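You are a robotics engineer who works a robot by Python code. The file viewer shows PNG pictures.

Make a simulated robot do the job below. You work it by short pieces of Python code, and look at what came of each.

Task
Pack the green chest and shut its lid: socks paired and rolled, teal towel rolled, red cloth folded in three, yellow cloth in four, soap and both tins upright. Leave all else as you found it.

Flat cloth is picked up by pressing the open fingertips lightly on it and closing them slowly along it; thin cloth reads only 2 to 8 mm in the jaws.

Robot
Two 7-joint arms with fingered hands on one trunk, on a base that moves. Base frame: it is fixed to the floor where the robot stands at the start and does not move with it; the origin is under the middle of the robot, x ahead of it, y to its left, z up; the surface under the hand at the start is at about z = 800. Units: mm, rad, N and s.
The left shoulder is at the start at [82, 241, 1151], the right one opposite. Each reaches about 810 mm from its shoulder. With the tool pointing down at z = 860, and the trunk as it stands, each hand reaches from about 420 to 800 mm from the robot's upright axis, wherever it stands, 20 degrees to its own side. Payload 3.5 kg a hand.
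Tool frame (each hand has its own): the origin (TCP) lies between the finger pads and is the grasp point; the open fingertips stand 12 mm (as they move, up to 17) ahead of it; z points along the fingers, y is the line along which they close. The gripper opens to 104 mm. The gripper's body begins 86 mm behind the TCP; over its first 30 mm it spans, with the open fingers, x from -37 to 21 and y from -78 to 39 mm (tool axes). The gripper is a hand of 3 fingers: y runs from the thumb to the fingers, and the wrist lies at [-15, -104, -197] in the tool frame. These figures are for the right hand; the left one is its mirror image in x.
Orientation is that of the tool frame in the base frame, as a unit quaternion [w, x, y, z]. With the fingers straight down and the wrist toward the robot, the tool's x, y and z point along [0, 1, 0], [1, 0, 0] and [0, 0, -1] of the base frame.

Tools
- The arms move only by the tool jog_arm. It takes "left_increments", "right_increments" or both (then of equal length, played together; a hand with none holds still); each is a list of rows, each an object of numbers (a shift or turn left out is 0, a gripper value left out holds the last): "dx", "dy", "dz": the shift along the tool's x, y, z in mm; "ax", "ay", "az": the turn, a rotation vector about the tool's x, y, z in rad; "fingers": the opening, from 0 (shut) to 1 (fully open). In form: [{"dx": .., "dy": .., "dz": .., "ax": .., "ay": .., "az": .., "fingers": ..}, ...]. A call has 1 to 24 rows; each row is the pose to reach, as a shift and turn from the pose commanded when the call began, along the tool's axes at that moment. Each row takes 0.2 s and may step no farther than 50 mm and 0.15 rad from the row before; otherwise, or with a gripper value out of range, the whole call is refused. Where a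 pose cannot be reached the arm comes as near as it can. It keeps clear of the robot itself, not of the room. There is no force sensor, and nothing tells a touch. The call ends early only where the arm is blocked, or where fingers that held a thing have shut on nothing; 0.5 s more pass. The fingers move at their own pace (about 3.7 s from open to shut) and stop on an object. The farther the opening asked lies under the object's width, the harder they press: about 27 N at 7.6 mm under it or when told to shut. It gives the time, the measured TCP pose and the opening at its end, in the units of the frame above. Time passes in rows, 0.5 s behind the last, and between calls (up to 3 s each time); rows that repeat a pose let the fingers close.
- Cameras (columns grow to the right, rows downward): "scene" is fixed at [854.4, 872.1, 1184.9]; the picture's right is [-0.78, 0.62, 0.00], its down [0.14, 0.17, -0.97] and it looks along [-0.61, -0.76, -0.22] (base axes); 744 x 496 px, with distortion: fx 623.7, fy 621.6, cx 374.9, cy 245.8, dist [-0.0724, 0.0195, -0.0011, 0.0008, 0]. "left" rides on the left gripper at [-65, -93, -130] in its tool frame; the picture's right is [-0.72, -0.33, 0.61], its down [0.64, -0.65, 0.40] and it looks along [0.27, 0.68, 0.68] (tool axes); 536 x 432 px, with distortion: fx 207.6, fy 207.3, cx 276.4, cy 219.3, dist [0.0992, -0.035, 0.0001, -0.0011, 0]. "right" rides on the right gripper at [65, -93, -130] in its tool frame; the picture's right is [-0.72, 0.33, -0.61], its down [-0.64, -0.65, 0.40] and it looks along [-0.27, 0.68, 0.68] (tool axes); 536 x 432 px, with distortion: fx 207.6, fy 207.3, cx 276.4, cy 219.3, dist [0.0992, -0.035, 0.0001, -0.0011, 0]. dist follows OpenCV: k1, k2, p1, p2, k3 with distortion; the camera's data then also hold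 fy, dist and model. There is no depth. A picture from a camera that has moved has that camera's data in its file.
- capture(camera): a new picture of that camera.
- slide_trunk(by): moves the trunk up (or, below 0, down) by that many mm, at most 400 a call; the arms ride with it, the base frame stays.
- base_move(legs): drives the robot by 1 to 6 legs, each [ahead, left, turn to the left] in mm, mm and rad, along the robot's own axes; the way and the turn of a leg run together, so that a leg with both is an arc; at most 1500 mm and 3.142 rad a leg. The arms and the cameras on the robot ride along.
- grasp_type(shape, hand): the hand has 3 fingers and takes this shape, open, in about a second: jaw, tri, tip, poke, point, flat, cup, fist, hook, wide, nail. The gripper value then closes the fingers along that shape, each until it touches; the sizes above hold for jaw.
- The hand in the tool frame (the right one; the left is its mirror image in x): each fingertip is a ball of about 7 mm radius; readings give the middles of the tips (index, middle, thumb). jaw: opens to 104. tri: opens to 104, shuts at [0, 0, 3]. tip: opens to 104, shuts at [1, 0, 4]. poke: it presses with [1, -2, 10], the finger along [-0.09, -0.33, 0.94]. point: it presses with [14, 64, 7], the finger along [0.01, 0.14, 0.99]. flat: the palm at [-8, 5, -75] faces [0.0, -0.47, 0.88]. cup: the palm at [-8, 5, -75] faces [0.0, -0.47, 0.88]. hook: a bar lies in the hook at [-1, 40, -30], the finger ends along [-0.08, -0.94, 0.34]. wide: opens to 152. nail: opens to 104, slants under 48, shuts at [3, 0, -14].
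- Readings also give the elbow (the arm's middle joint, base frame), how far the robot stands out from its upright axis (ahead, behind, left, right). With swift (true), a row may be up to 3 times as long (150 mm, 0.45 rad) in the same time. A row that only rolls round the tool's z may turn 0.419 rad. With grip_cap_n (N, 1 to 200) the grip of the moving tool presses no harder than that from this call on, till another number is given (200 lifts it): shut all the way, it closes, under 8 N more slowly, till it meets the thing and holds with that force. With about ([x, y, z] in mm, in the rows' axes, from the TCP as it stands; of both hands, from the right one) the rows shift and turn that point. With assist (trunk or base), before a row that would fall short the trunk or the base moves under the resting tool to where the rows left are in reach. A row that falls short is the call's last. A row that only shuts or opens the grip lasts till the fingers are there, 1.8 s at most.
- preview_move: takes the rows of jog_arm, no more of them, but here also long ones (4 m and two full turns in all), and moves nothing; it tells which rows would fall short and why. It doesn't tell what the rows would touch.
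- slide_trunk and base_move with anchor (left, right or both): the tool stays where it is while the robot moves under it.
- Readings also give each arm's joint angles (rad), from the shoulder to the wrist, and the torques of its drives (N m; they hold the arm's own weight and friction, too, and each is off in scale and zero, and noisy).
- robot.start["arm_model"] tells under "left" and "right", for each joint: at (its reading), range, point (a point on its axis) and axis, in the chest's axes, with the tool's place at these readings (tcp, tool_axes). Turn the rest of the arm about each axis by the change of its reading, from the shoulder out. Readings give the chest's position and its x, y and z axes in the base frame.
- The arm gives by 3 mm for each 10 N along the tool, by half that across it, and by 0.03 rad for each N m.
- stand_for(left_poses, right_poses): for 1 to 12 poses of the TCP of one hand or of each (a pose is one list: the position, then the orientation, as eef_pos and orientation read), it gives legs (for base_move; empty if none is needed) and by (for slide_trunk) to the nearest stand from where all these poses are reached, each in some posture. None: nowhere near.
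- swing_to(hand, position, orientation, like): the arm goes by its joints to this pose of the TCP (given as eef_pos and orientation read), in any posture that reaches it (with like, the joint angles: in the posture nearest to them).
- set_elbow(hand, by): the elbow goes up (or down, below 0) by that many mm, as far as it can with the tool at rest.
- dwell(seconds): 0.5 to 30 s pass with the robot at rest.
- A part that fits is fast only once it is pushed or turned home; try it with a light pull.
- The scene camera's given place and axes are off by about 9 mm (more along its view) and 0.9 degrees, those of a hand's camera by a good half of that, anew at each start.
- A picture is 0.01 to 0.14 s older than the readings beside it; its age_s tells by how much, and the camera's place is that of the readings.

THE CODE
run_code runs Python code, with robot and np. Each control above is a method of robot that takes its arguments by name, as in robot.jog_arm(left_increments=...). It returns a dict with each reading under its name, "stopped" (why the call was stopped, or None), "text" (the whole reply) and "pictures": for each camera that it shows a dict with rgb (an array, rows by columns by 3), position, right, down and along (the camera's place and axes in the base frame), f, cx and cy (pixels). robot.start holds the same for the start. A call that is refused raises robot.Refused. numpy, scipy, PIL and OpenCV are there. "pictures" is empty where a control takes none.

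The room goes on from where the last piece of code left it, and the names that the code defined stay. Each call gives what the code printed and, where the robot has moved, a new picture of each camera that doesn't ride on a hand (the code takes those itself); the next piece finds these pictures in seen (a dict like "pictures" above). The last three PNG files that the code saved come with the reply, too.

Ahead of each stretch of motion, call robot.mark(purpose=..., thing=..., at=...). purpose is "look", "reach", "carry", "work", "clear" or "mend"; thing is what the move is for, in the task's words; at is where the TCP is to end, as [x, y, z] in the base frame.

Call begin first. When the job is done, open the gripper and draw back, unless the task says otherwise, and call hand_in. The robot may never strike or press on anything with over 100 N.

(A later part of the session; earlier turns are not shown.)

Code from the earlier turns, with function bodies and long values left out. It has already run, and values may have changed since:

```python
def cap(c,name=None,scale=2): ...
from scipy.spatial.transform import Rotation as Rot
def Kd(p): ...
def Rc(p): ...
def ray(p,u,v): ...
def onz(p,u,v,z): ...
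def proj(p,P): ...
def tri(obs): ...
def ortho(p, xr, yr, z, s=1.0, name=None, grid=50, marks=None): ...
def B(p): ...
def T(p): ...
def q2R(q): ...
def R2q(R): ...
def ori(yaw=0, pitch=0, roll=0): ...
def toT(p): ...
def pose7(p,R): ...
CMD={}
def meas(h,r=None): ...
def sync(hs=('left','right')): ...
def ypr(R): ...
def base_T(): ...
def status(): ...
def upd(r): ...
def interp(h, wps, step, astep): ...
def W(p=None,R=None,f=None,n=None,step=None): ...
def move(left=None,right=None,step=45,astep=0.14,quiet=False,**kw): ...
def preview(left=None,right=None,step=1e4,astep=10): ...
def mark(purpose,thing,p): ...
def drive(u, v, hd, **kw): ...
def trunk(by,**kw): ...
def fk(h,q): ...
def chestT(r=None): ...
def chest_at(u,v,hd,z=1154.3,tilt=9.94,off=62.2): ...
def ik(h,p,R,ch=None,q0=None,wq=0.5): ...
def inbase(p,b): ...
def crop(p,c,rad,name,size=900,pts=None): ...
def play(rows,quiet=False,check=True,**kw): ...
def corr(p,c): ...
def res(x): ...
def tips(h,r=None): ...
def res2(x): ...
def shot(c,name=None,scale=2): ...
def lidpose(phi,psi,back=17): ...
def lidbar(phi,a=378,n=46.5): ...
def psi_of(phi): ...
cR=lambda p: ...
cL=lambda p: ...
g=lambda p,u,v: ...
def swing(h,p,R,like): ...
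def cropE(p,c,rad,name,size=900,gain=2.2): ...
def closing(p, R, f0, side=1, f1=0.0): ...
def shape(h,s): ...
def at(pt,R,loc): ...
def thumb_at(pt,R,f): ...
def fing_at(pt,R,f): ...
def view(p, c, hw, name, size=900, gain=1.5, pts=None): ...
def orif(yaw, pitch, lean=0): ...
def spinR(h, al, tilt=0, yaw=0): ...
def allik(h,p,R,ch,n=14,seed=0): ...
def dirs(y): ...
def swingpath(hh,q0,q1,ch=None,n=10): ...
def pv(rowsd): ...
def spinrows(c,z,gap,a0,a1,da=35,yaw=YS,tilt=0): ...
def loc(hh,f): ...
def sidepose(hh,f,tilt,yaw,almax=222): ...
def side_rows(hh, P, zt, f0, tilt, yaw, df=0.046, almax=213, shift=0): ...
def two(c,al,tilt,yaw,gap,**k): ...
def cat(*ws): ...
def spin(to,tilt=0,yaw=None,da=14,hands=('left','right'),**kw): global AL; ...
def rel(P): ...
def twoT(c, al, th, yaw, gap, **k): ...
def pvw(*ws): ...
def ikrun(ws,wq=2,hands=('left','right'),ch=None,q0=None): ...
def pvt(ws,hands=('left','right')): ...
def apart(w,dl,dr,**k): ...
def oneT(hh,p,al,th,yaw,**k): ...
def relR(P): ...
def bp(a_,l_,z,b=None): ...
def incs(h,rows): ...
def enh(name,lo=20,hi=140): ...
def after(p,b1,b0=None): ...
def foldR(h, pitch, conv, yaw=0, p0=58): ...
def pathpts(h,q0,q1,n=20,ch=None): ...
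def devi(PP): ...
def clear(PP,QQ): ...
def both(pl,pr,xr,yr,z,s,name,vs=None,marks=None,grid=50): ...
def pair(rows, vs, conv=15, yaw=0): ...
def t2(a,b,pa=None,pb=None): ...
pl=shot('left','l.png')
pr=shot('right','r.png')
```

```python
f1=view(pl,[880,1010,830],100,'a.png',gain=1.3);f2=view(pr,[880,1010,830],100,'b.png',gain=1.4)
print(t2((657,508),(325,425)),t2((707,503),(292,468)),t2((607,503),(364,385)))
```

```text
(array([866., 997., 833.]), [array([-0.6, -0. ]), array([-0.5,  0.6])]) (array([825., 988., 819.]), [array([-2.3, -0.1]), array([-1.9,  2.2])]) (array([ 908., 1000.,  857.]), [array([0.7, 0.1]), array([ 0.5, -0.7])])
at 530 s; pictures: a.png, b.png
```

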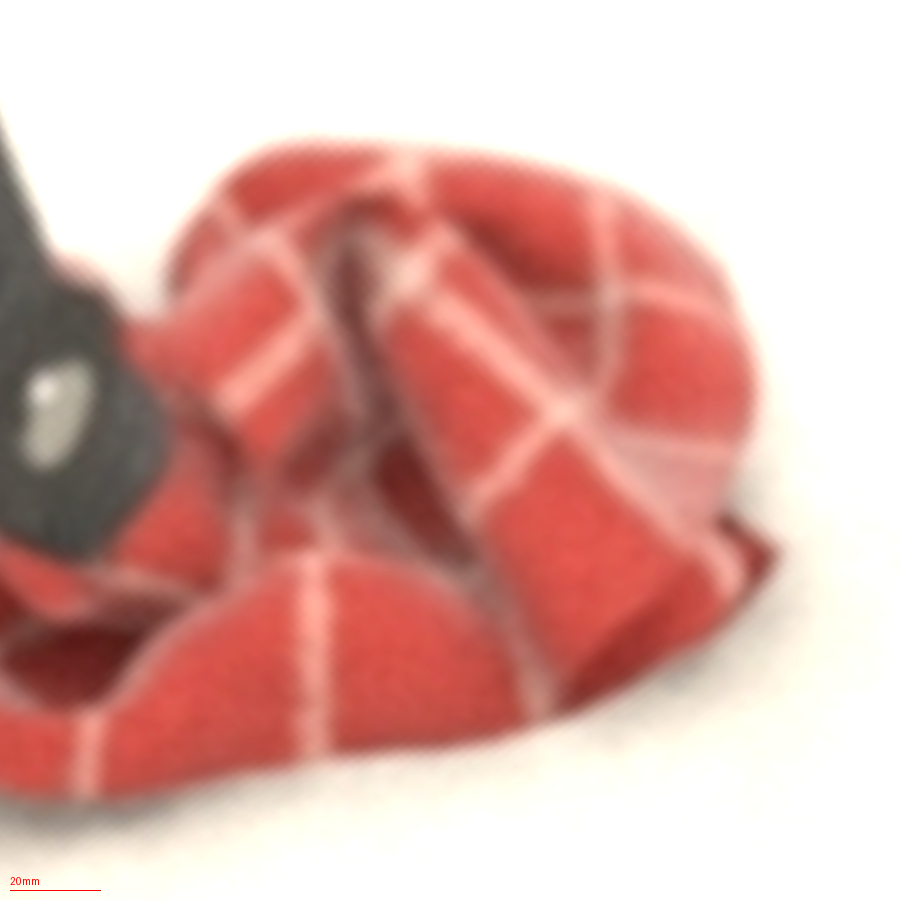

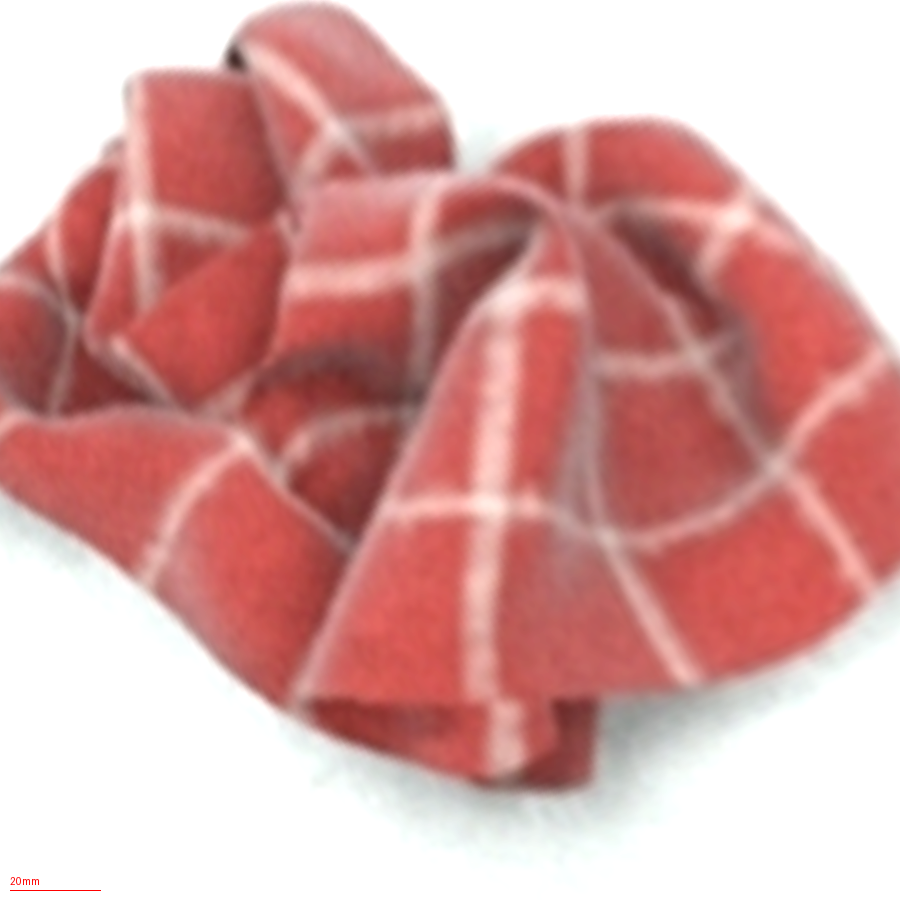

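```python
mark('reach','red cloth',[882,1001,836])
move(right=[W([850,980,930],ori(60,8,0),f=0.38,n=8),W([882,1001,880],ori(78,6,-8),n=3),W([882,1001,836],n=4)],left=[W([700,1230,1050],ori(-50,20,0),n=8)])
pl=shot('left');pr=shot('right','r.png')
f1=view(pl,[880,1000,840],100,'a.png',gain=1.2)
print(tips('right').round())
```

```text
PREVIEW (N=15,k=1): right hand would fall short: row 15 (row 15: the arm is stretched; short by 11.0 mm and 0.0 rad; the last pose is in reach with the trunk moved by -100.0 mm; with assist the robot looks for a place from which the rows are in reach)
left fingertips at the last pose, as now bent (base frame): [[266.0, 1374.0, 1057.0], [275.0, 1388.0, 1058.0], [214.0, 1411.0, 1035.0]]
right fingertips at the last pose, as now bent (base frame): [[481.0, 1267.0, 834.0], [498.0, 1270.0, 837.0], [495.0, 1212.0, 830.0]]
Traceback (most recent call last):
  File "code215", line 2, in <module>
    move(right=[W([850,980,930],ori(60,8,0),f=0.38,n=8),W([882,1001,880],ori(78,6,-8),n=3),W([882,1001,836],n=4)],left=[W([700,1230,1050],ori(-50,20,0),n=8)])
    ~~~~^^^^^^^^^^^^^^^^^^^^^^^^^^^^^^^^^^^^^^^^^^^^^^^^^^^^^^^^^^^^^^^^^^^^^^^^^^^^^^^^^^^^^^^^^^^^^^^^^^^^^^^^^^^^^^^^^^^^^^^^^^^^^^^^^^^^^^^^^^^^^^^^^^^^^^
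  File "code4", line 69, in move
    return play(rows,quiet,**kw)
  File "code17", line 12, in play
    print('PREVIEW (N=%d,k=%d):'%(N,k),t);raise RuntimeError('would fall short')
                                          ^^^^^^^^^^^^^^^^^^^^^^^^^^^^^^^^^^^^^^
RuntimeError: would fall short
at 530 s; pictures: scene
```

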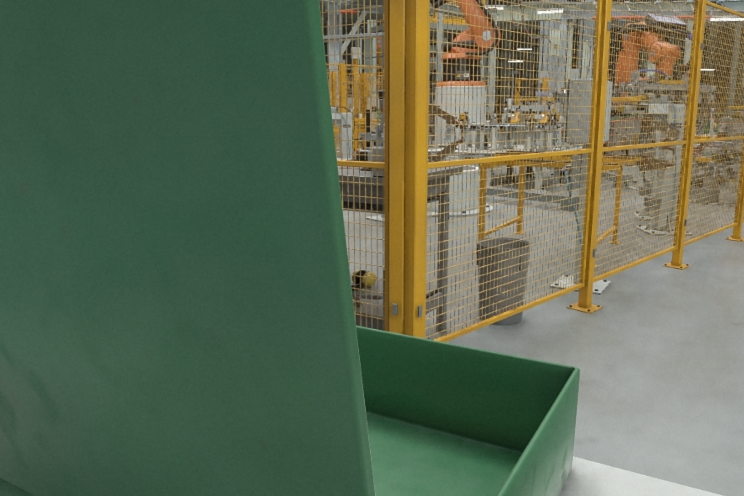

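```python
mark('reach','red cloth',[884,1001,836])
move(right=[W([835,980,925],ori(58,8,-14),f=0.38,n=8),W([868,1001,877],ori(78,4,-23),n=3),W([884,1001,836],n=4)],left=[W([700,1230,1050],ori(-50,20,0),n=8)])
pl=shot('left');pr=shot('right','r.png')
f1=view(pl,[880,1000,840],100,'a.png',gain=1.2)
print(tips('right').round())
```

```text
t 533.5 stopped None base [ 201.6 1018.2    0.1] chest [ 263. 1017. 1159.] trunk [-252.0, 502.0]
  left [ 700.  1231.  1049.9] [-49.9  19.8  -0.1] w 51.9 err [-0.   1.  -0.1] elb [ 390. 1541. 1156.] q [ 1.68  1.3  -1.35  2.08  1.75 -0.74 -0.13]
  right [ 883.5 1001.5  836. ] [ 78.1   4.  -22.8] w 39.4 err [-0.5  0.5 -0. ] elb [ 571.  746. 1070.] q [ 1.45  0.2  -1.5   0.89  1.61 -0.62 -0.95]
[[ 886. 1029.  832.]
 [ 901. 1026.  839.]
 [ 878.  974.  832.]]
at 534 s; pictures: scene, r.png, a.png
```

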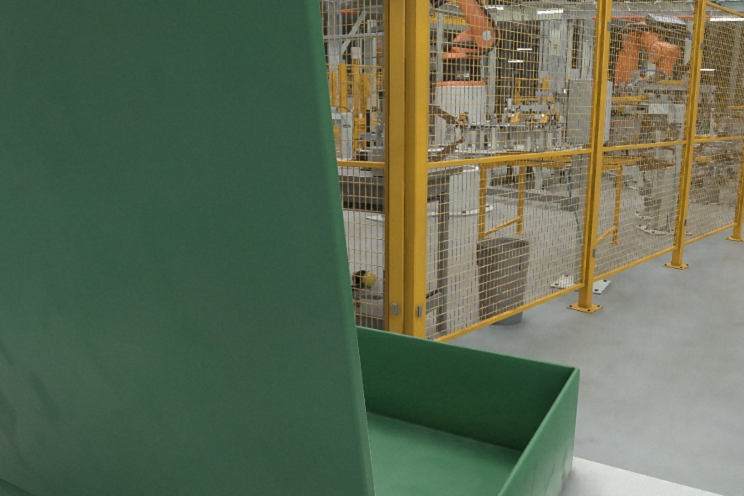

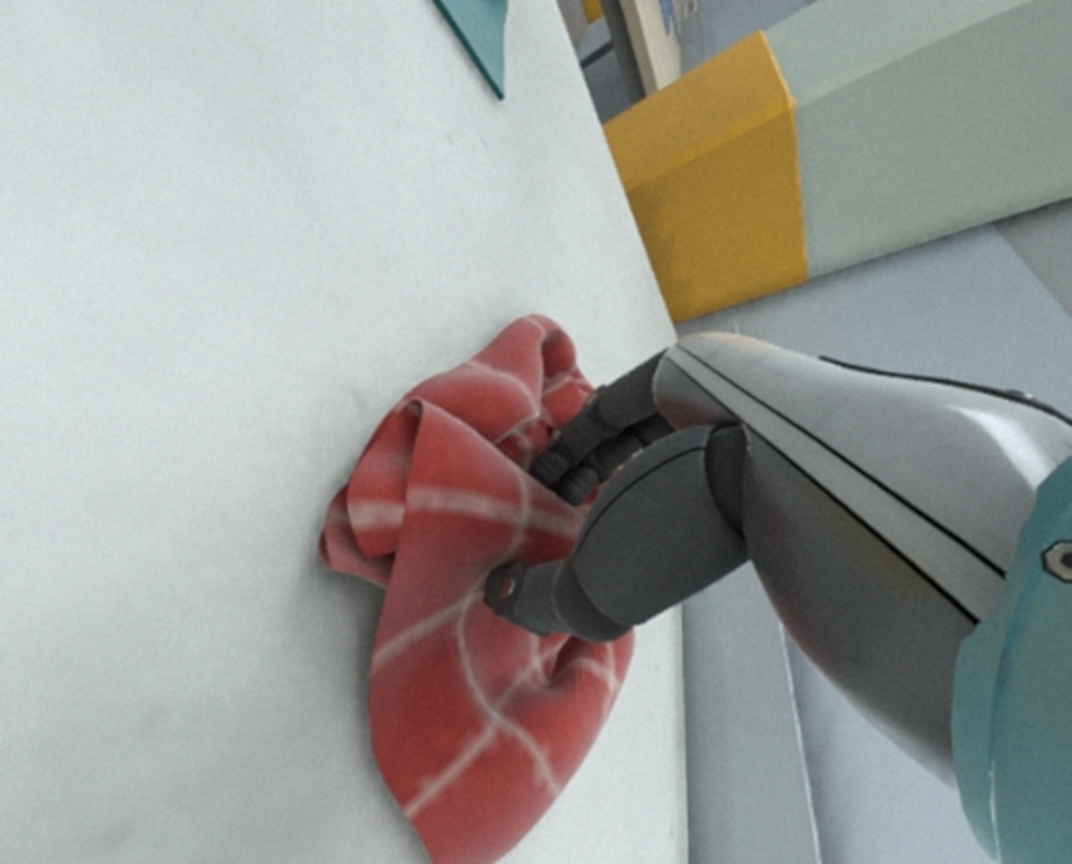

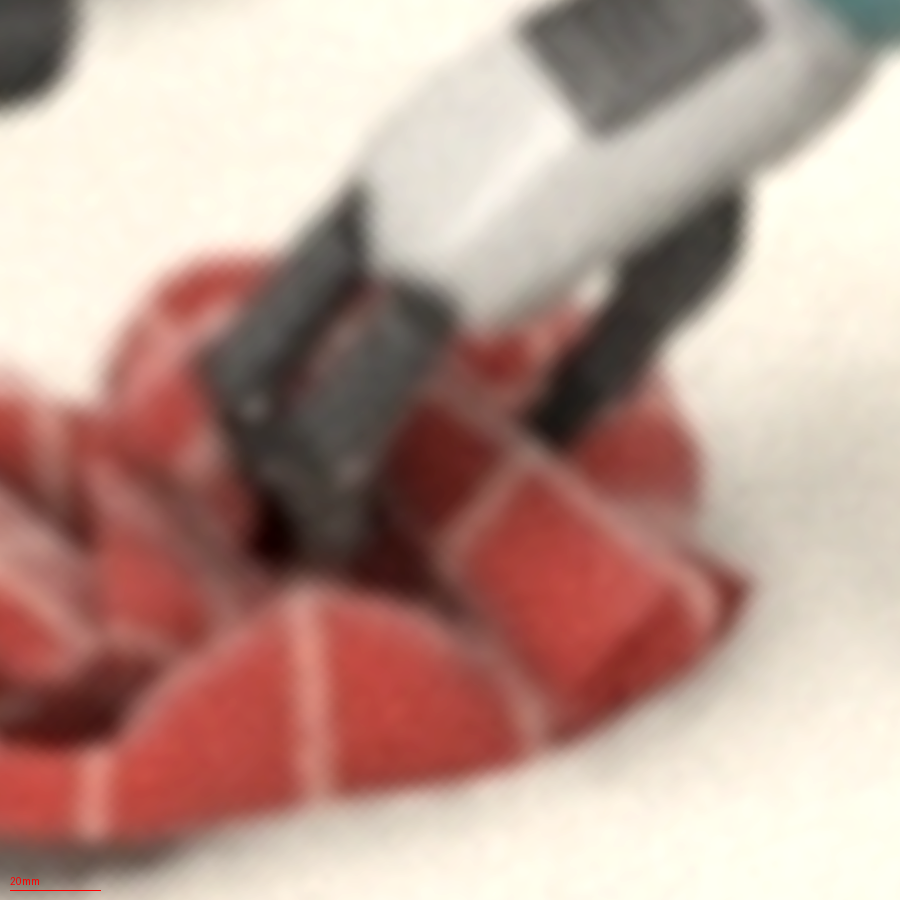

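```python
move(right=[W([885,1001,831],f=0.3,n=2),W([885,1001,831],f=0.0,n=6),W(n=1)],grip_cap_n=9)
mark('carry','red cloth',[840,990,980])
move(right=[W([875,1000,870],n=3),W([830,985,990],ori(65,12,-18),n=4)])
pl=shot('left','l.png');pr=shot('right','r.png')
```

```text
t 536.2 stopped None base [ 201.6 1018.2    0.1] chest [ 263. 1017. 1159.] trunk [-252.0, 502.0]
  left [ 700.  1231.  1049.8] [-49.9  19.8  -0.1] w 51.9 err [-0.   1.  -0.2] elb [ 390. 1541. 1156.] q [ 1.68  1.3  -1.35  2.08  1.75 -0.74 -0.13]
  right [ 884.8 1001.   831.3] [ 78.1   4.  -22.8] w 11.3 err [-0.2 -0.   0.3] elb [ 570.  748. 1067.] q [ 1.44  0.19 -1.49  0.86  1.62 -0.62 -0.98]
t 538.1 stopped None base [ 201.6 1018.2    0.1] chest [ 263. 1018. 1158.] trunk [-252.0, 502.0]
  left [ 699.9 1230.9 1049.6] [-50.   20.   -0.2] w 51.9 err [-0.1  0.9 -0.4] elb [ 390. 1541. 1155.] q [ 1.69  1.3  -1.35  2.08  1.75 -0.74 -0.13]
  right [829.9 984.5 990.5] [ 65.1  11.7 -17.9] w 8.2 err [-0.1 -0.5  0.5] elb [ 558.  653. 1156.] q [ 1.74  0.52 -1.57  1.54  1.32 -0.7  -0.07]
at 539 s; pictures: scene, l.png, r.png
```

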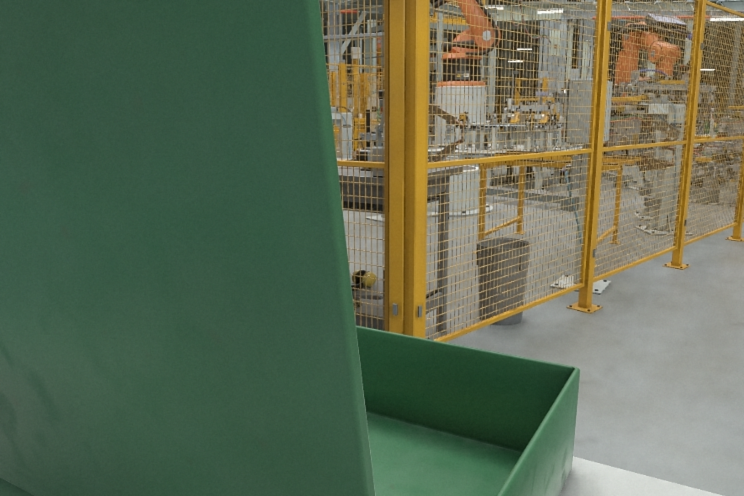

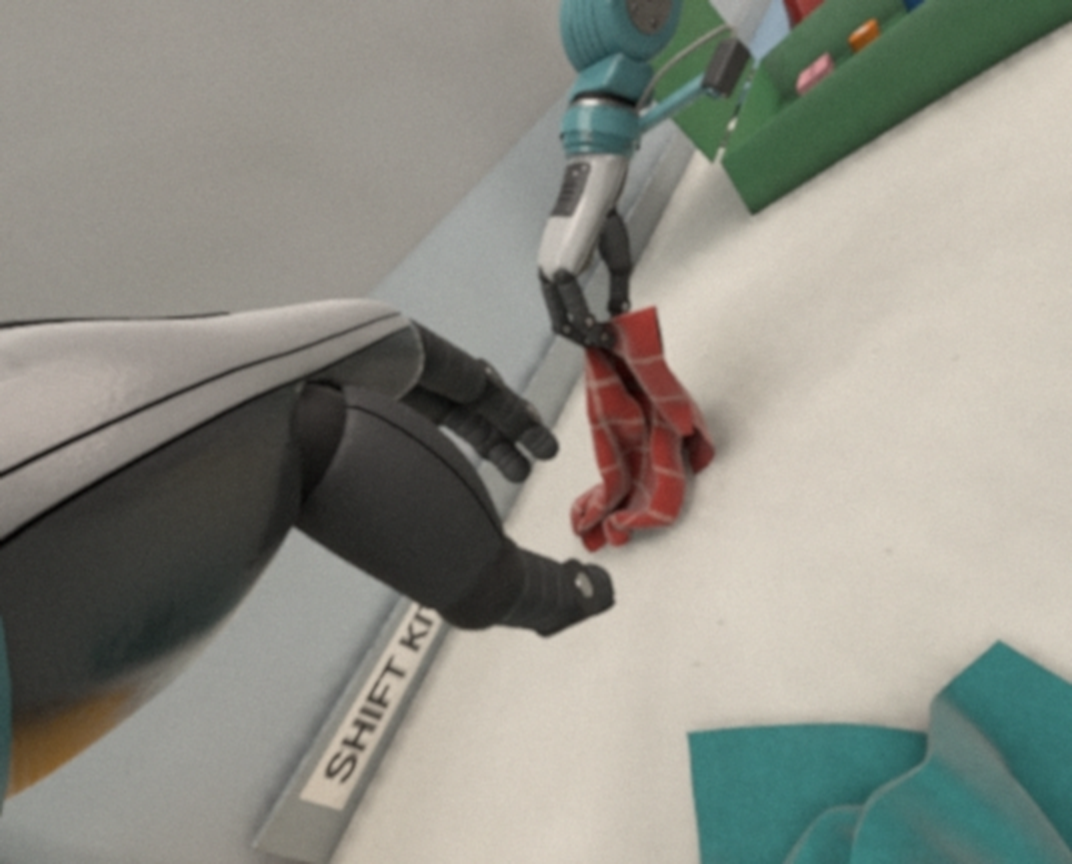

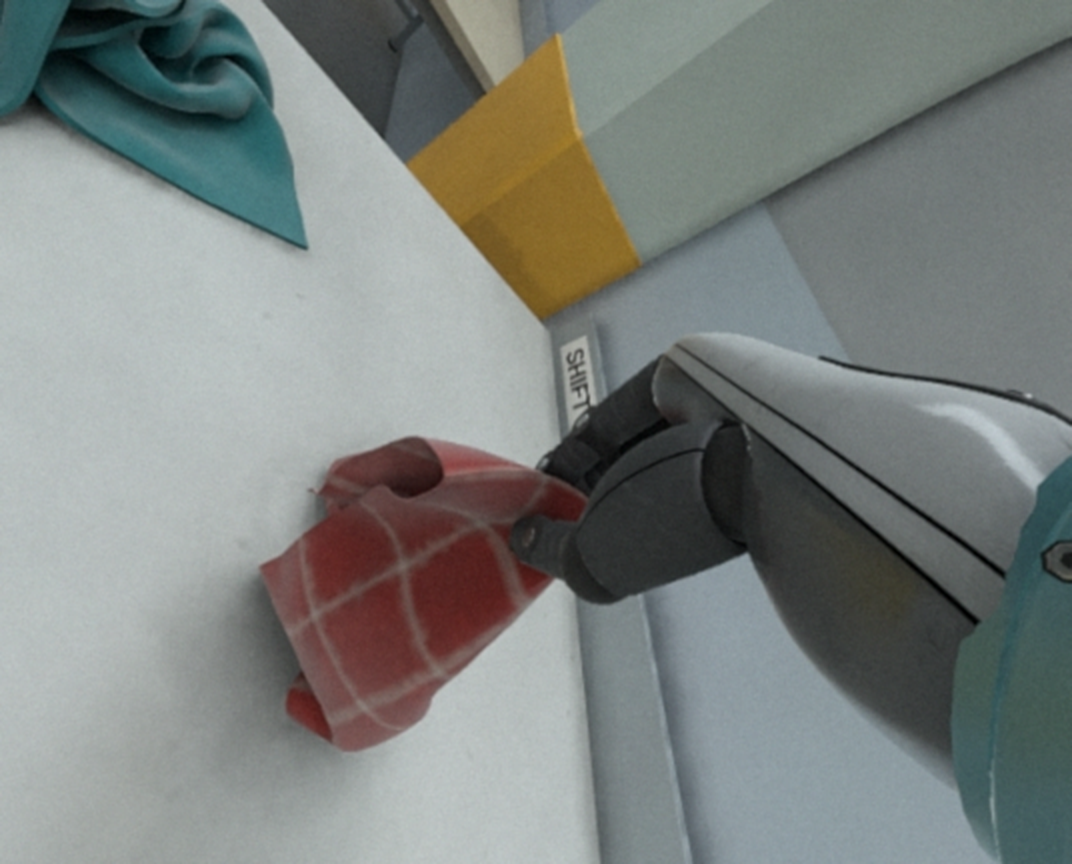

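```python
mark('carry','red cloth',[720,950,1320])
move(right=[W([780,970,1150],ori(58,22,-10),n=6),W([720,950,1320],ori(50,35,0),n=8)],left=[W([690,1200,1060],ori(-58,42,0),n=10)])
upd(robot.dwell(seconds=1.5))
pl=shot('left','l.png');pr=shot('right','r.png')
f1=view(pl,[720,950,1080],280,'a.png',gain=1.3)
```

```text
t 541.9 stopped None base [ 201.6 1018.2    0.1] chest [ 263. 1017. 1157.] trunk [-252.0, 502.0]
  left [ 689.9 1200.5 1059.8] [-57.7  42.   -0.3] w 51.9 err [-0.1  0.5 -0.2] elb [ 363. 1550. 1132.] q [ 1.34  1.38 -1.19  2.12  2.42 -0.36 -0.94]
  right [ 720.   949.1 1320.3] [49.8 34.8  0.2] w 8.2 err [-0.  -0.9  0.3] elb [ 492.  587. 1263.] q [ 2.18  0.77 -1.22  1.74  1.7  -0.92  0.32]
at 544 s; pictures: scene, l.png, r.png, a.png
```

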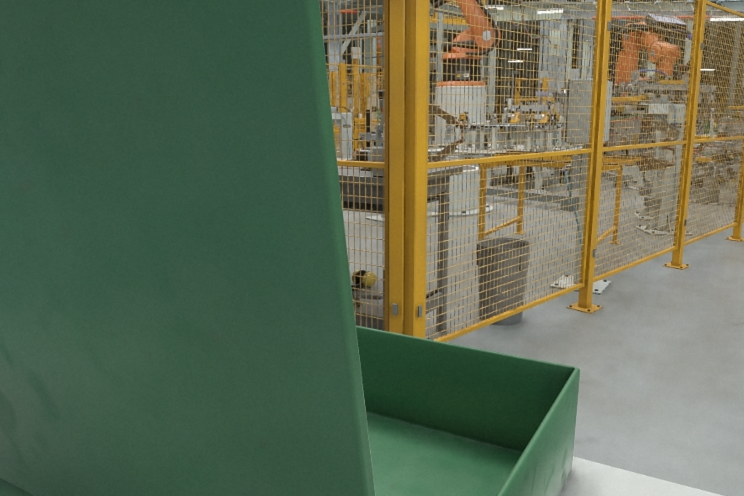

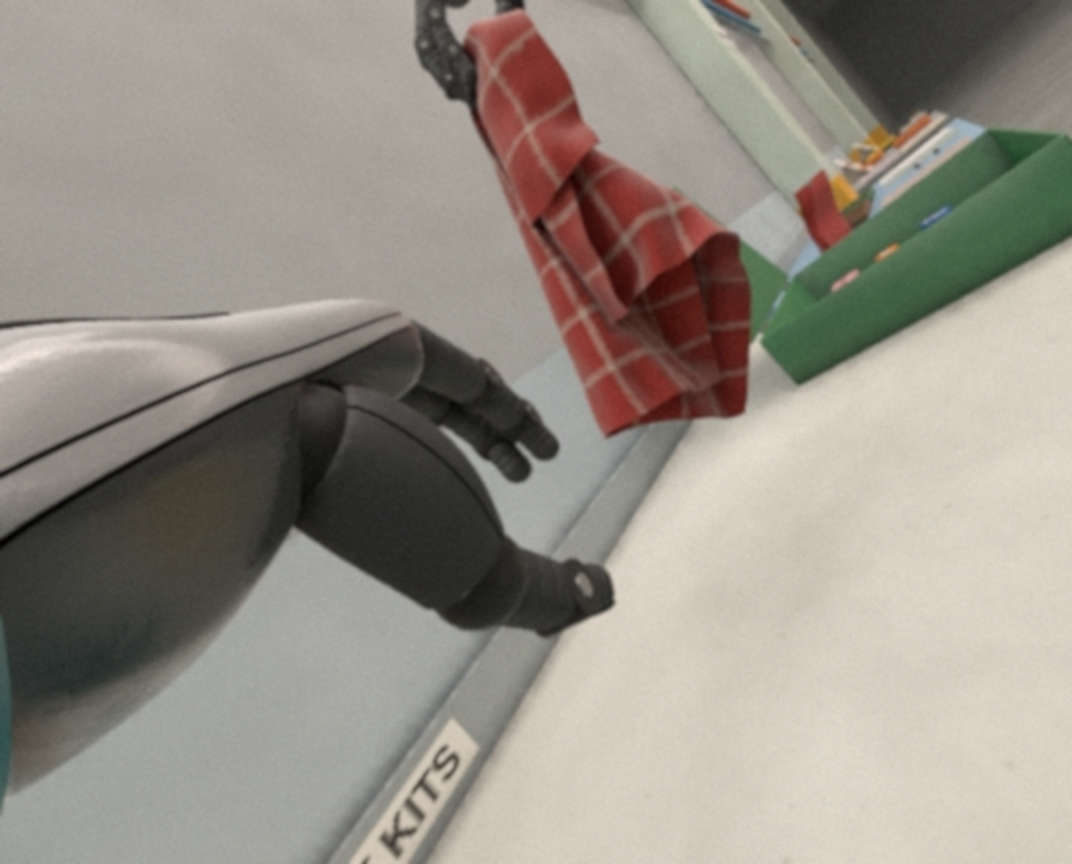

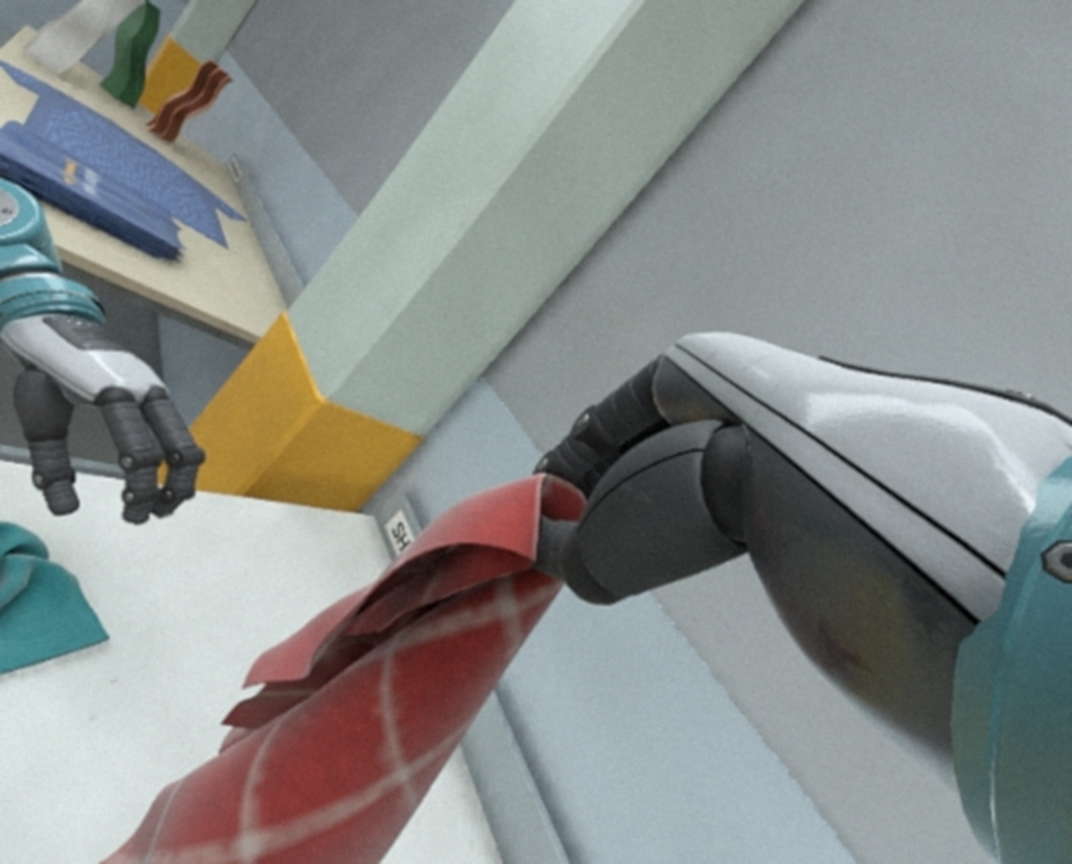

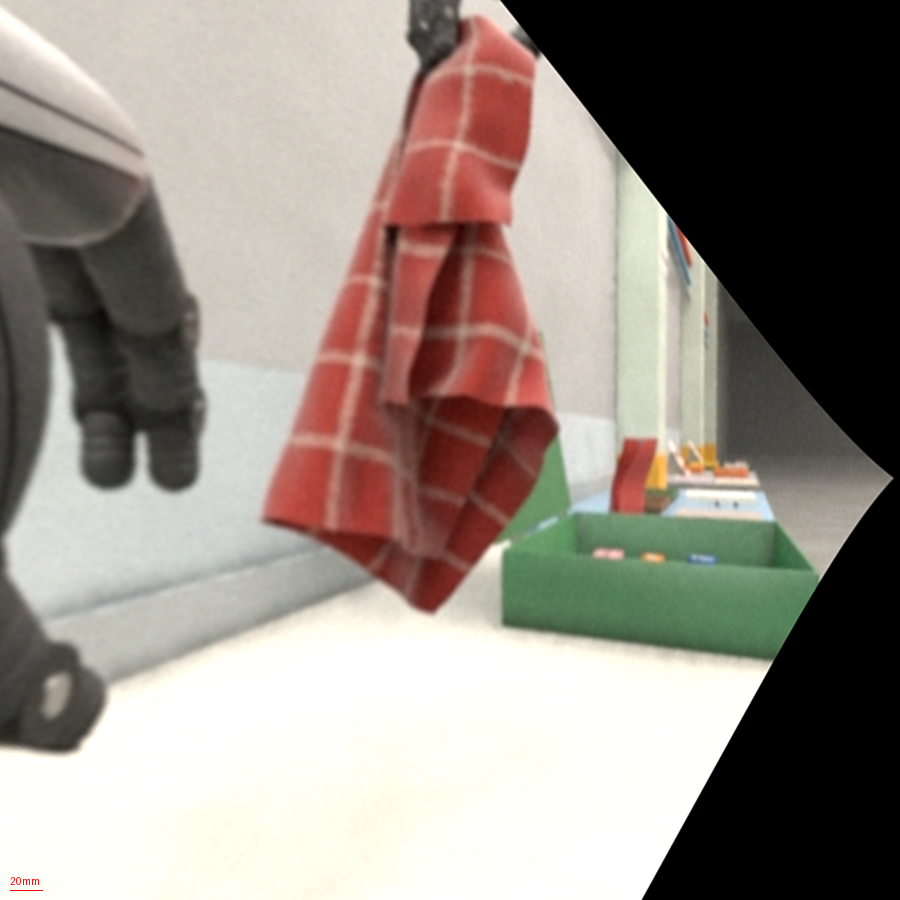

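```python
ws=[{'left':W(p_,R_)} for p_,R_ in[([690,1170,1055],ori(-40,55,-25)),([685,1140,1050],spinR('left',180,10,15)),([680,1110,1045],spinR('left',180,-20,10)),([720,950,1090],spinR('left',180,-35,10))]]
ikrun(ws,hands=('left',));print(pvt(ws,('left',)))
print(ypr(spinR('left',180,10,15)),Rot.from_matrix(CMD['left'][1].T@spinR('left',180,-20,10)).magnitude())
pl0=pl
```

```text
left [ 0.69  1.19 -0.64  2.07  2.81 -0.35 -1.29] 0.1 elb [ 368. 1531. 1054.] wr [ 598. 1373. 1068.] cam [ 555. 1278. 1062.]
left [ 1.45  1.28 -1.61  2.39  2.84  0.47 -0.03] 0.4 elb [ 392. 1539. 1121.] wr [ 533. 1303. 1069.] cam [ 565. 1229. 1137.]
left [ 1.22  1.05 -1.69  2.16  1.74  0.77  1.07] 0.1 elb [ 433. 1505. 1063.] wr [ 546. 1269.  963.] cam [ 563. 1236. 1062.]
left [ 1.19  0.41 -1.57  1.82  1.91  0.94  0.92] 0.0 elb [ 528. 1353. 1003.] wr [ 591. 1082.  965.] cam [ 603. 1075. 1069.]
every row is in reach
[ 15.  -0. -80.] 1.8342921369521208
at 546 s; pictures: scene
```

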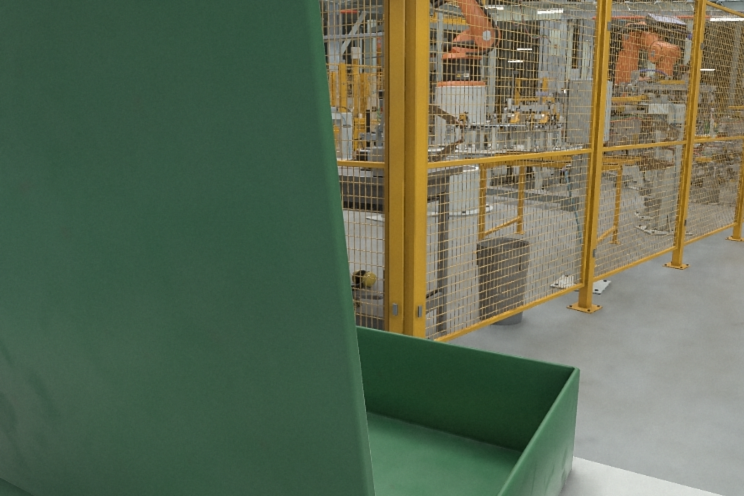

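```python
mark('reach','red cloth',[680,1140,1045])
move(right=[W([720,950,1410],n=10)],left=[W([685,1160,1050],spinR('left',180,10,15),f=0.5,n=11),W([680,1140,1045],spinR('left',180,-15,12),n=4)])
pl=shot('left','l.png');pr=shot('right','r.png')
f1=view(pl,[720,950,1200],220,'a.png',gain=1.3)
def shifted(p,d): 
    q=dict(p);q['position']=np.array(p['position'])+np.array(d);return q
pl0s=shifted(pl0,[0,0,90])
f0=view(pl0s,[720,950,1200],220,'b.png',gain=1.3)
```

```text
t 549.1 stopped None base [ 201.6 1018.2    0.1] chest [ 263. 1017. 1158.] trunk [-252.0, 502.0]
  left [ 679.9 1141.  1045.2] [  12.2   -0.1 -105.3] w 51.9 err [-0.1  1.   0.2] elb [ 373. 1521. 1033.] q [ 0.72  1.14 -1.09  2.21  1.72  0.47  0.99]
  right [ 719.8  949.6 1410.3] [50.  35.3 -0.1] w 8.2 err [-0.2 -0.4  0.3] elb [ 497.  628. 1308.] q [ 2.31  0.6  -1.14  1.4   1.8  -1.1   0.19]
at 549 s; pictures: scene, r.png, a.png, b.png
```

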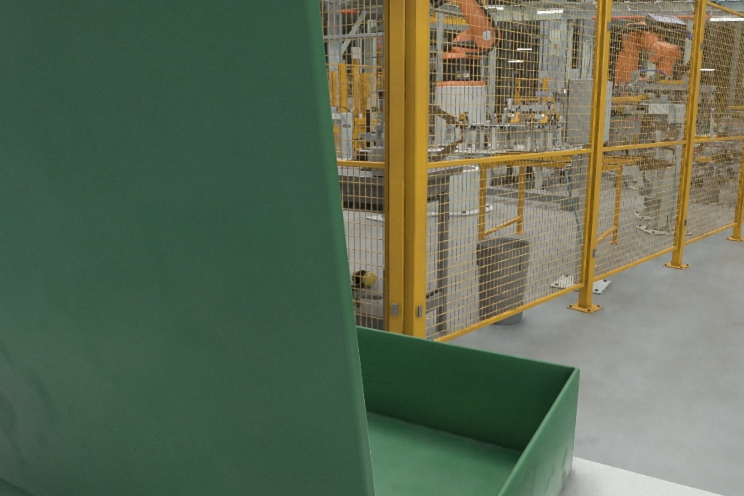

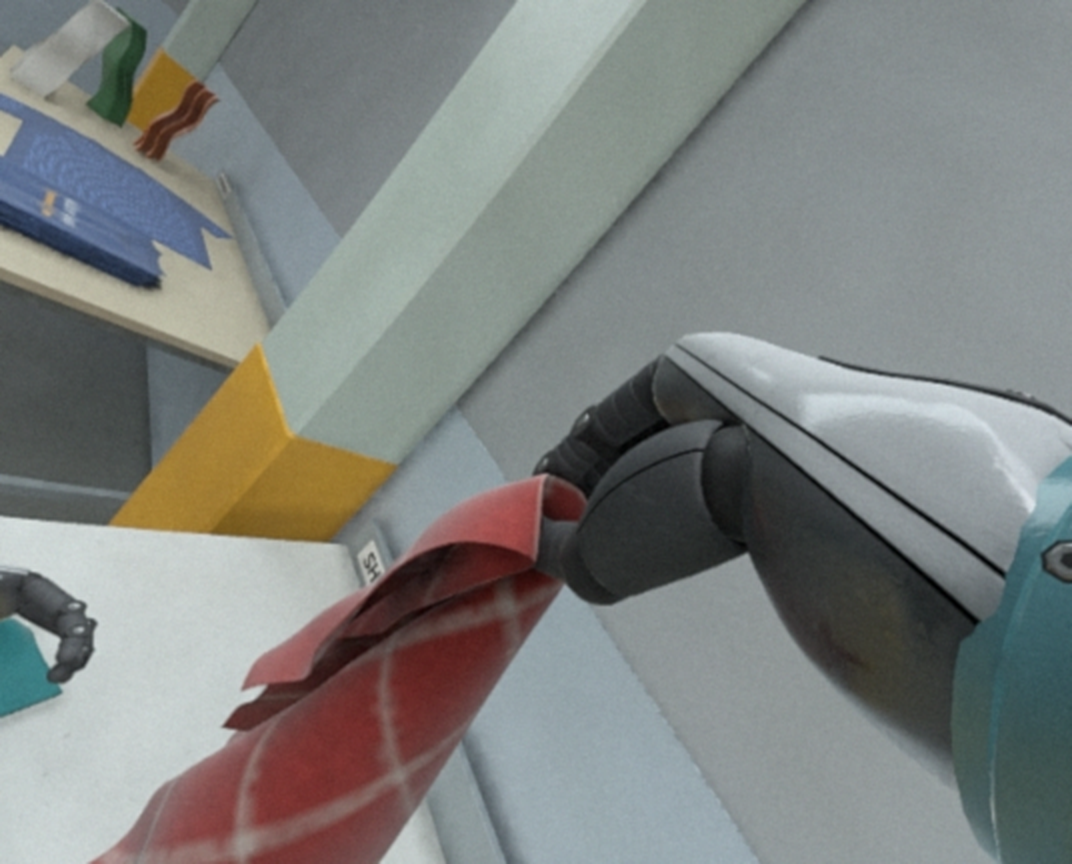

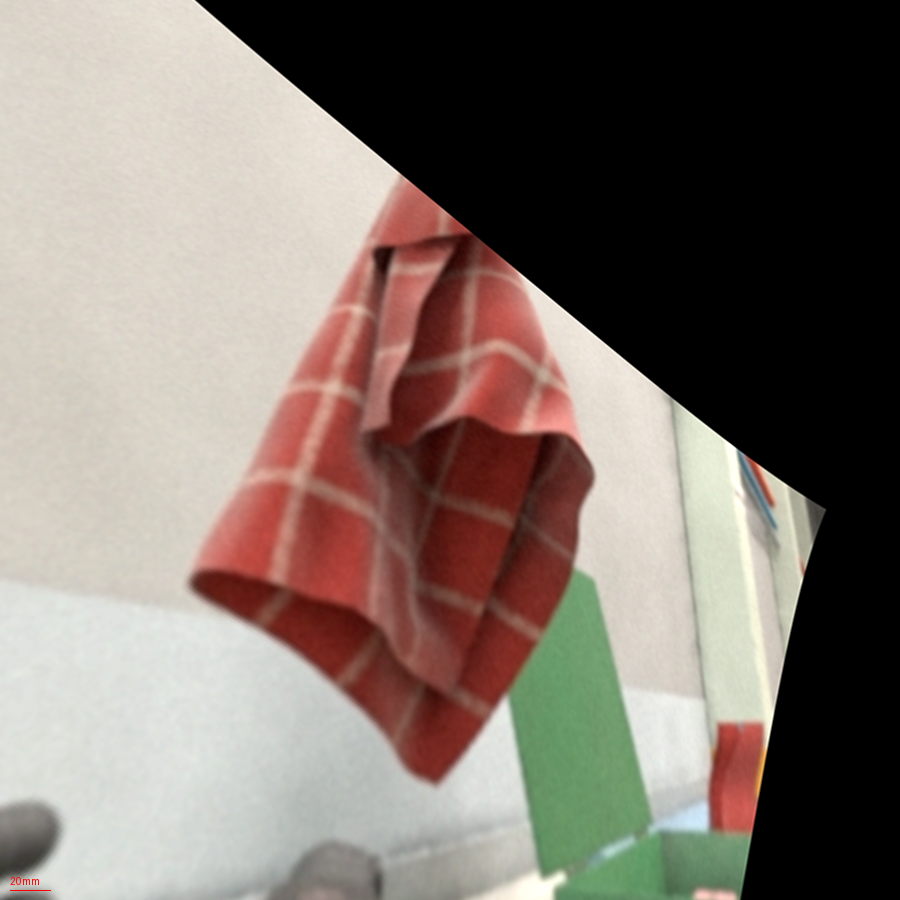

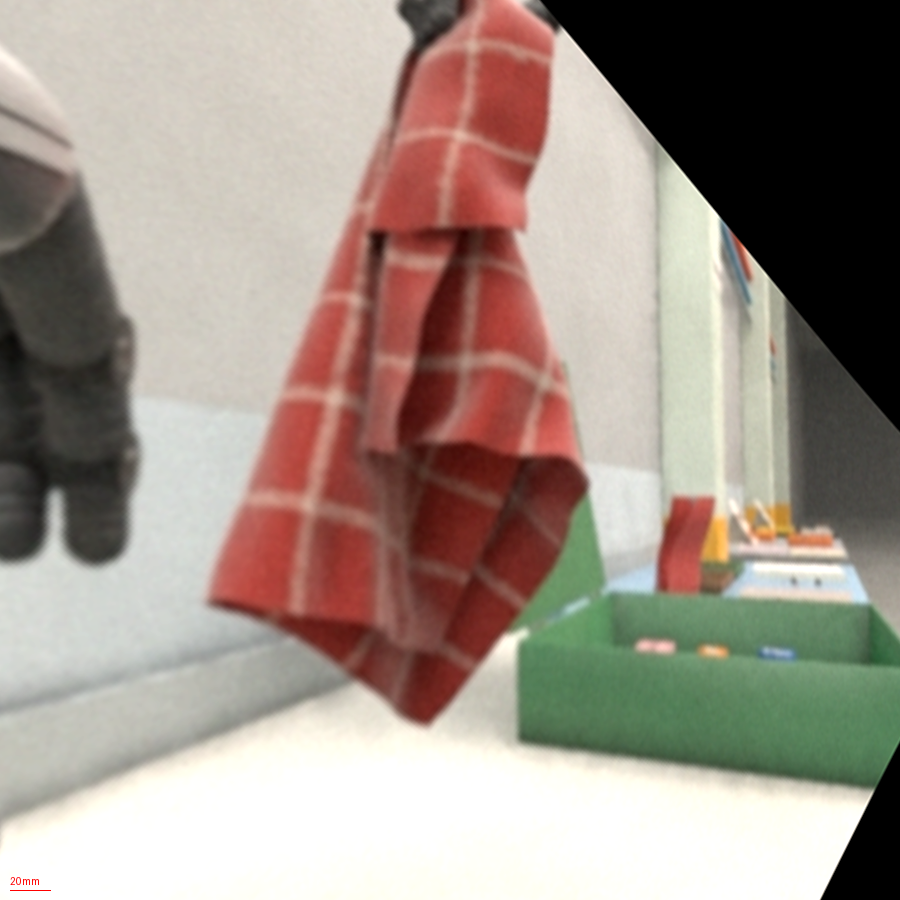

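```python
def tv(fa,a,fb,b):
    X,e=tri([fa(*a),fb(*b)]);return X.round(),np.round(e,1).tolist()
for nm,a,b in[('D',(437,785),(428,725)),('C',(455,697),(437,650)),('fold',(190,582),(208,602)),('x',(300,478),(310,505)),('Dright1',(488,712),(474,668)),('Dleft1',(395,742),(390,708)),('Dright2',(540,637),(525,610)),('Dleft2',(340,685),(345,668)),('side',(593,475),(587,487)),('Cleft',(412,672),(405,645)),('Cup',(485,608),(468,578))]:
    print(nm,tv(f1,a,f0,b))
print(pl['position'],pl0s['position'])
```

```text
D (array([ 767.,  880., 1045.]), [[-0.3, -0.4], [0.3, -0.3]])
C (array([ 760.,  877., 1088.]), [[-1.3, -1.6], [1.2, -1.1]])
fold (array([ 803., 1026., 1130.]), [[0.3, 0.3], [-0.2, 0.3]])
x (array([ 758., 1013., 1173.]), [[0.5, 0.4], [-0.2, 0.4]])
Dright1 (array([ 736.,  880., 1080.]), [[-0.6, -0.7], [0.5, -0.5]])
Dleft1 (array([ 764.,  927., 1066.]), [[-0.7, -0.8], [0.7, -0.7]])
Dright2 (array([ 703.,  888., 1116.]), [[-0.7, -0.8], [0.6, -0.5]])
Dleft2 (array([ 775.,  956., 1091.]), [[-0.2, -0.2], [0.2, -0.2]])
side (array([ 655.,  933., 1182.]), [[-0.9, -0.8], [0.6, -0.6]])
Cleft (array([ 758.,  922., 1098.]), [[-0.7, -0.8], [0.6, -0.6]])
Cup (array([ 734.,  890., 1132.]), [[-1.4, -1.5], [1.1, -1.1]])
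[ 557.43759602 1252.35655042 1072.38135603] [ 555.71537076 1297.90630352 1176.89245162]
at 549 s; pictures: none, as the robot has not moved
```

```python
mark('carry','red cloth',[660,995,1445])
move(right=[W([660,995,1445],ori(77,35,0),n=10)],left=[W([700,1130,1010],spinR('left',180,-28,8),f=0.6,n=6)])
upd(robot.dwell(seconds=1.5))
pl1=shot('left','l.png')
f1=view(pl1,[730,960,1140],130,'a.png',gain=1.4)
```

```text
t 551.6 stopped None base [ 201.6 1018.2    0.1] chest [ 263. 1018. 1158.] trunk [-252.0, 502.0]
  left [ 699.9 1131.2 1010.5] [   8.     0.1 -118.1] w 62.4 err [-0.1  1.2  0.5] elb [ 400. 1484.  991.] q [ 0.74  0.93 -1.2   1.9   1.22  0.67  1.53]
  right [ 660.2  995.  1444.9] [77.4 35.  -0.2] w 8.2 err [ 0.2 -0.  -0.1] elb [ 519.  681. 1318.] q [ 2.28  0.39 -0.94  1.1   2.14 -1.3  -0.22]
at 553 s; pictures: scene, l.png, a.png
```

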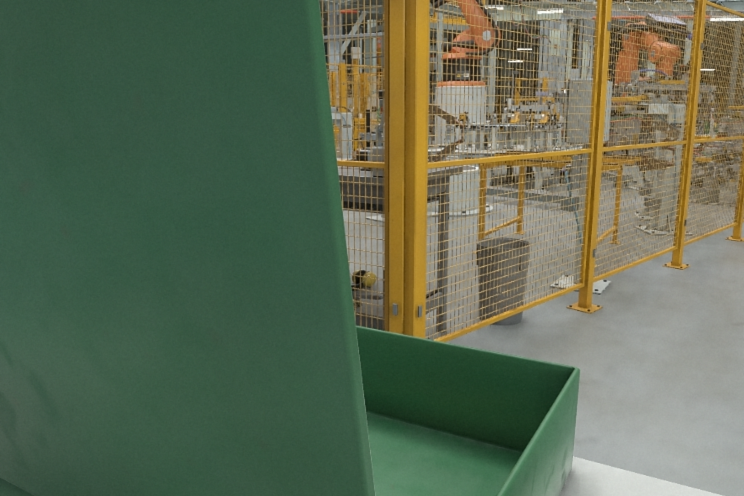

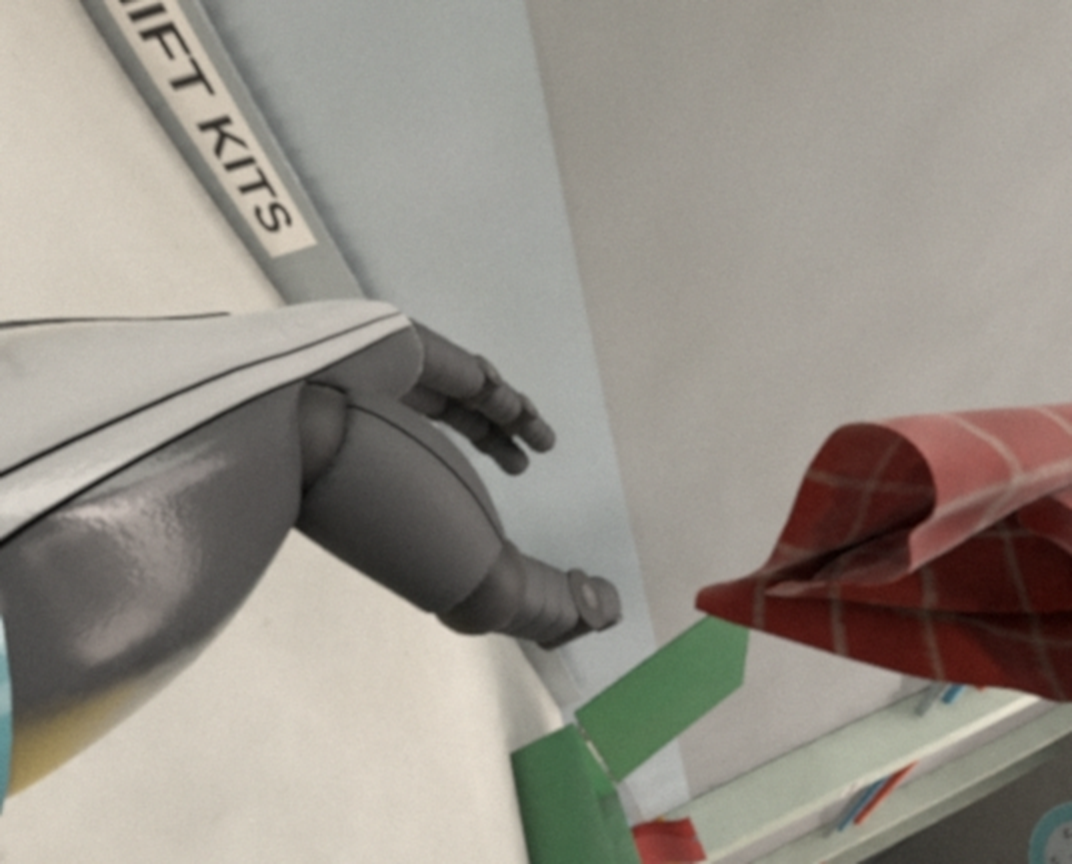

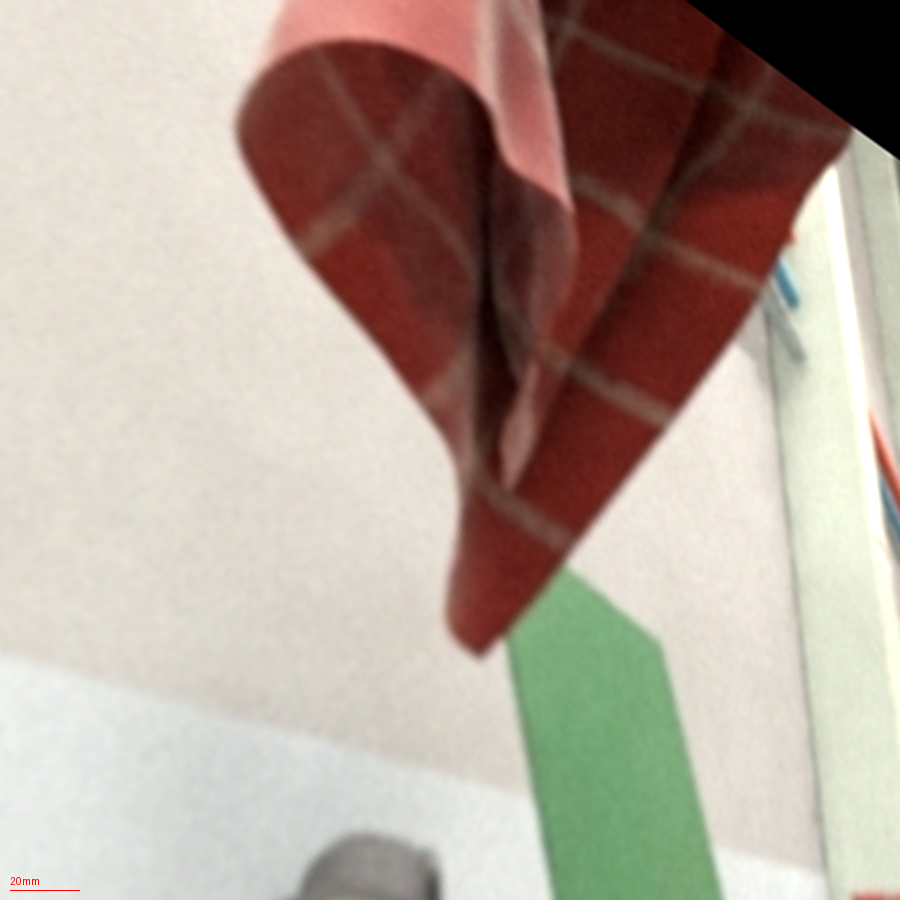

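```python
def moved(p,p0,p1,dyaw):
    Q=Rot.from_euler('z',dyaw,degrees=True).as_matrix();q=dict(p)
    q['position']=np.array(p1)+Q@(np.array(p['position'])-np.array(p0))
    for k in('right','down','along'): q[k]=Q@np.array(p[k])
    return q
fa=view(pl,[720,950,1200],220,'_x.png');import os;os.remove('_x.png')
plm=moved(pl,[719.8,949.6,1410.3],[660.2,995,1444.9],27.4)
for nm,a,b in[('D',(437,785),(481,659)),('C',(455,697),(510,490)),('Dr1',(488,712),(570,548)),('Dl1',(395,742),(463,490)),('Dr2',(540,637),(670,420)),('Dl2',(340,685),(425,405))]:
    o=fa(*a);X,e=tri([(plm,o[1],o[2]),f1(*b)]);print(nm,X.round(),np.round(e,1).tolist())
```

```text
D [ 721.  961. 1079.] [[-0.4, 0.7], [0.6, -0.7]]
C [ 711.  958. 1124.] [[0.4, -0.9], [-0.7, 1.0]]
Dr1 [ 702.  942. 1113.] [[-0.5, 1.1], [0.8, -1.1]]
Dl1 [ 704. 1000. 1105.] [[1.3, -2.9], [-2.4, 3.5]]
Dr2 [ 673.  931. 1150.] [[-0.1, 0.3], [0.2, -0.3]]
Dl2 [ 705. 1025. 1124.] [[-0.4, 0.9], [0.9, -1.1]]
at 553 s; pictures: none, as the robot has not moved
```

```python
mark('reach','red cloth',[712,969,1094])
move(left=[W([712,1030,1055],spinR('left',180,-28,2),n=5)])
pl2=shot('left','l.png')
f2=view(pl2,[715,965,1110],80,'a.png',gain=1.4,pts=[[721,961,1079],[711,958,1124],[712,966,1096]])
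```

```text
t 554.9 stopped None base [ 201.6 1018.2    0.1] chest [ 263. 1018. 1158.] trunk [-252.0, 502.0]
  left [ 712.2 1030.9 1055.3] [   2.1    0.1 -118.2] w 62.4 err [0.2 0.9 0.3] elb [ 446. 1426.  963.] q [ 0.83  0.68 -1.14  1.9   1.41  0.44  1.29]
  right [ 660.1  994.8 1445.1] [77.4 35.  -0.2] w 8.2 err [ 0.1 -0.2  0.1] elb [ 519.  682. 1318.] q [ 2.28  0.4  -0.94  1.1   2.14 -1.3  -0.22]
at 555 s; pictures: scene, l.png, a.png
```

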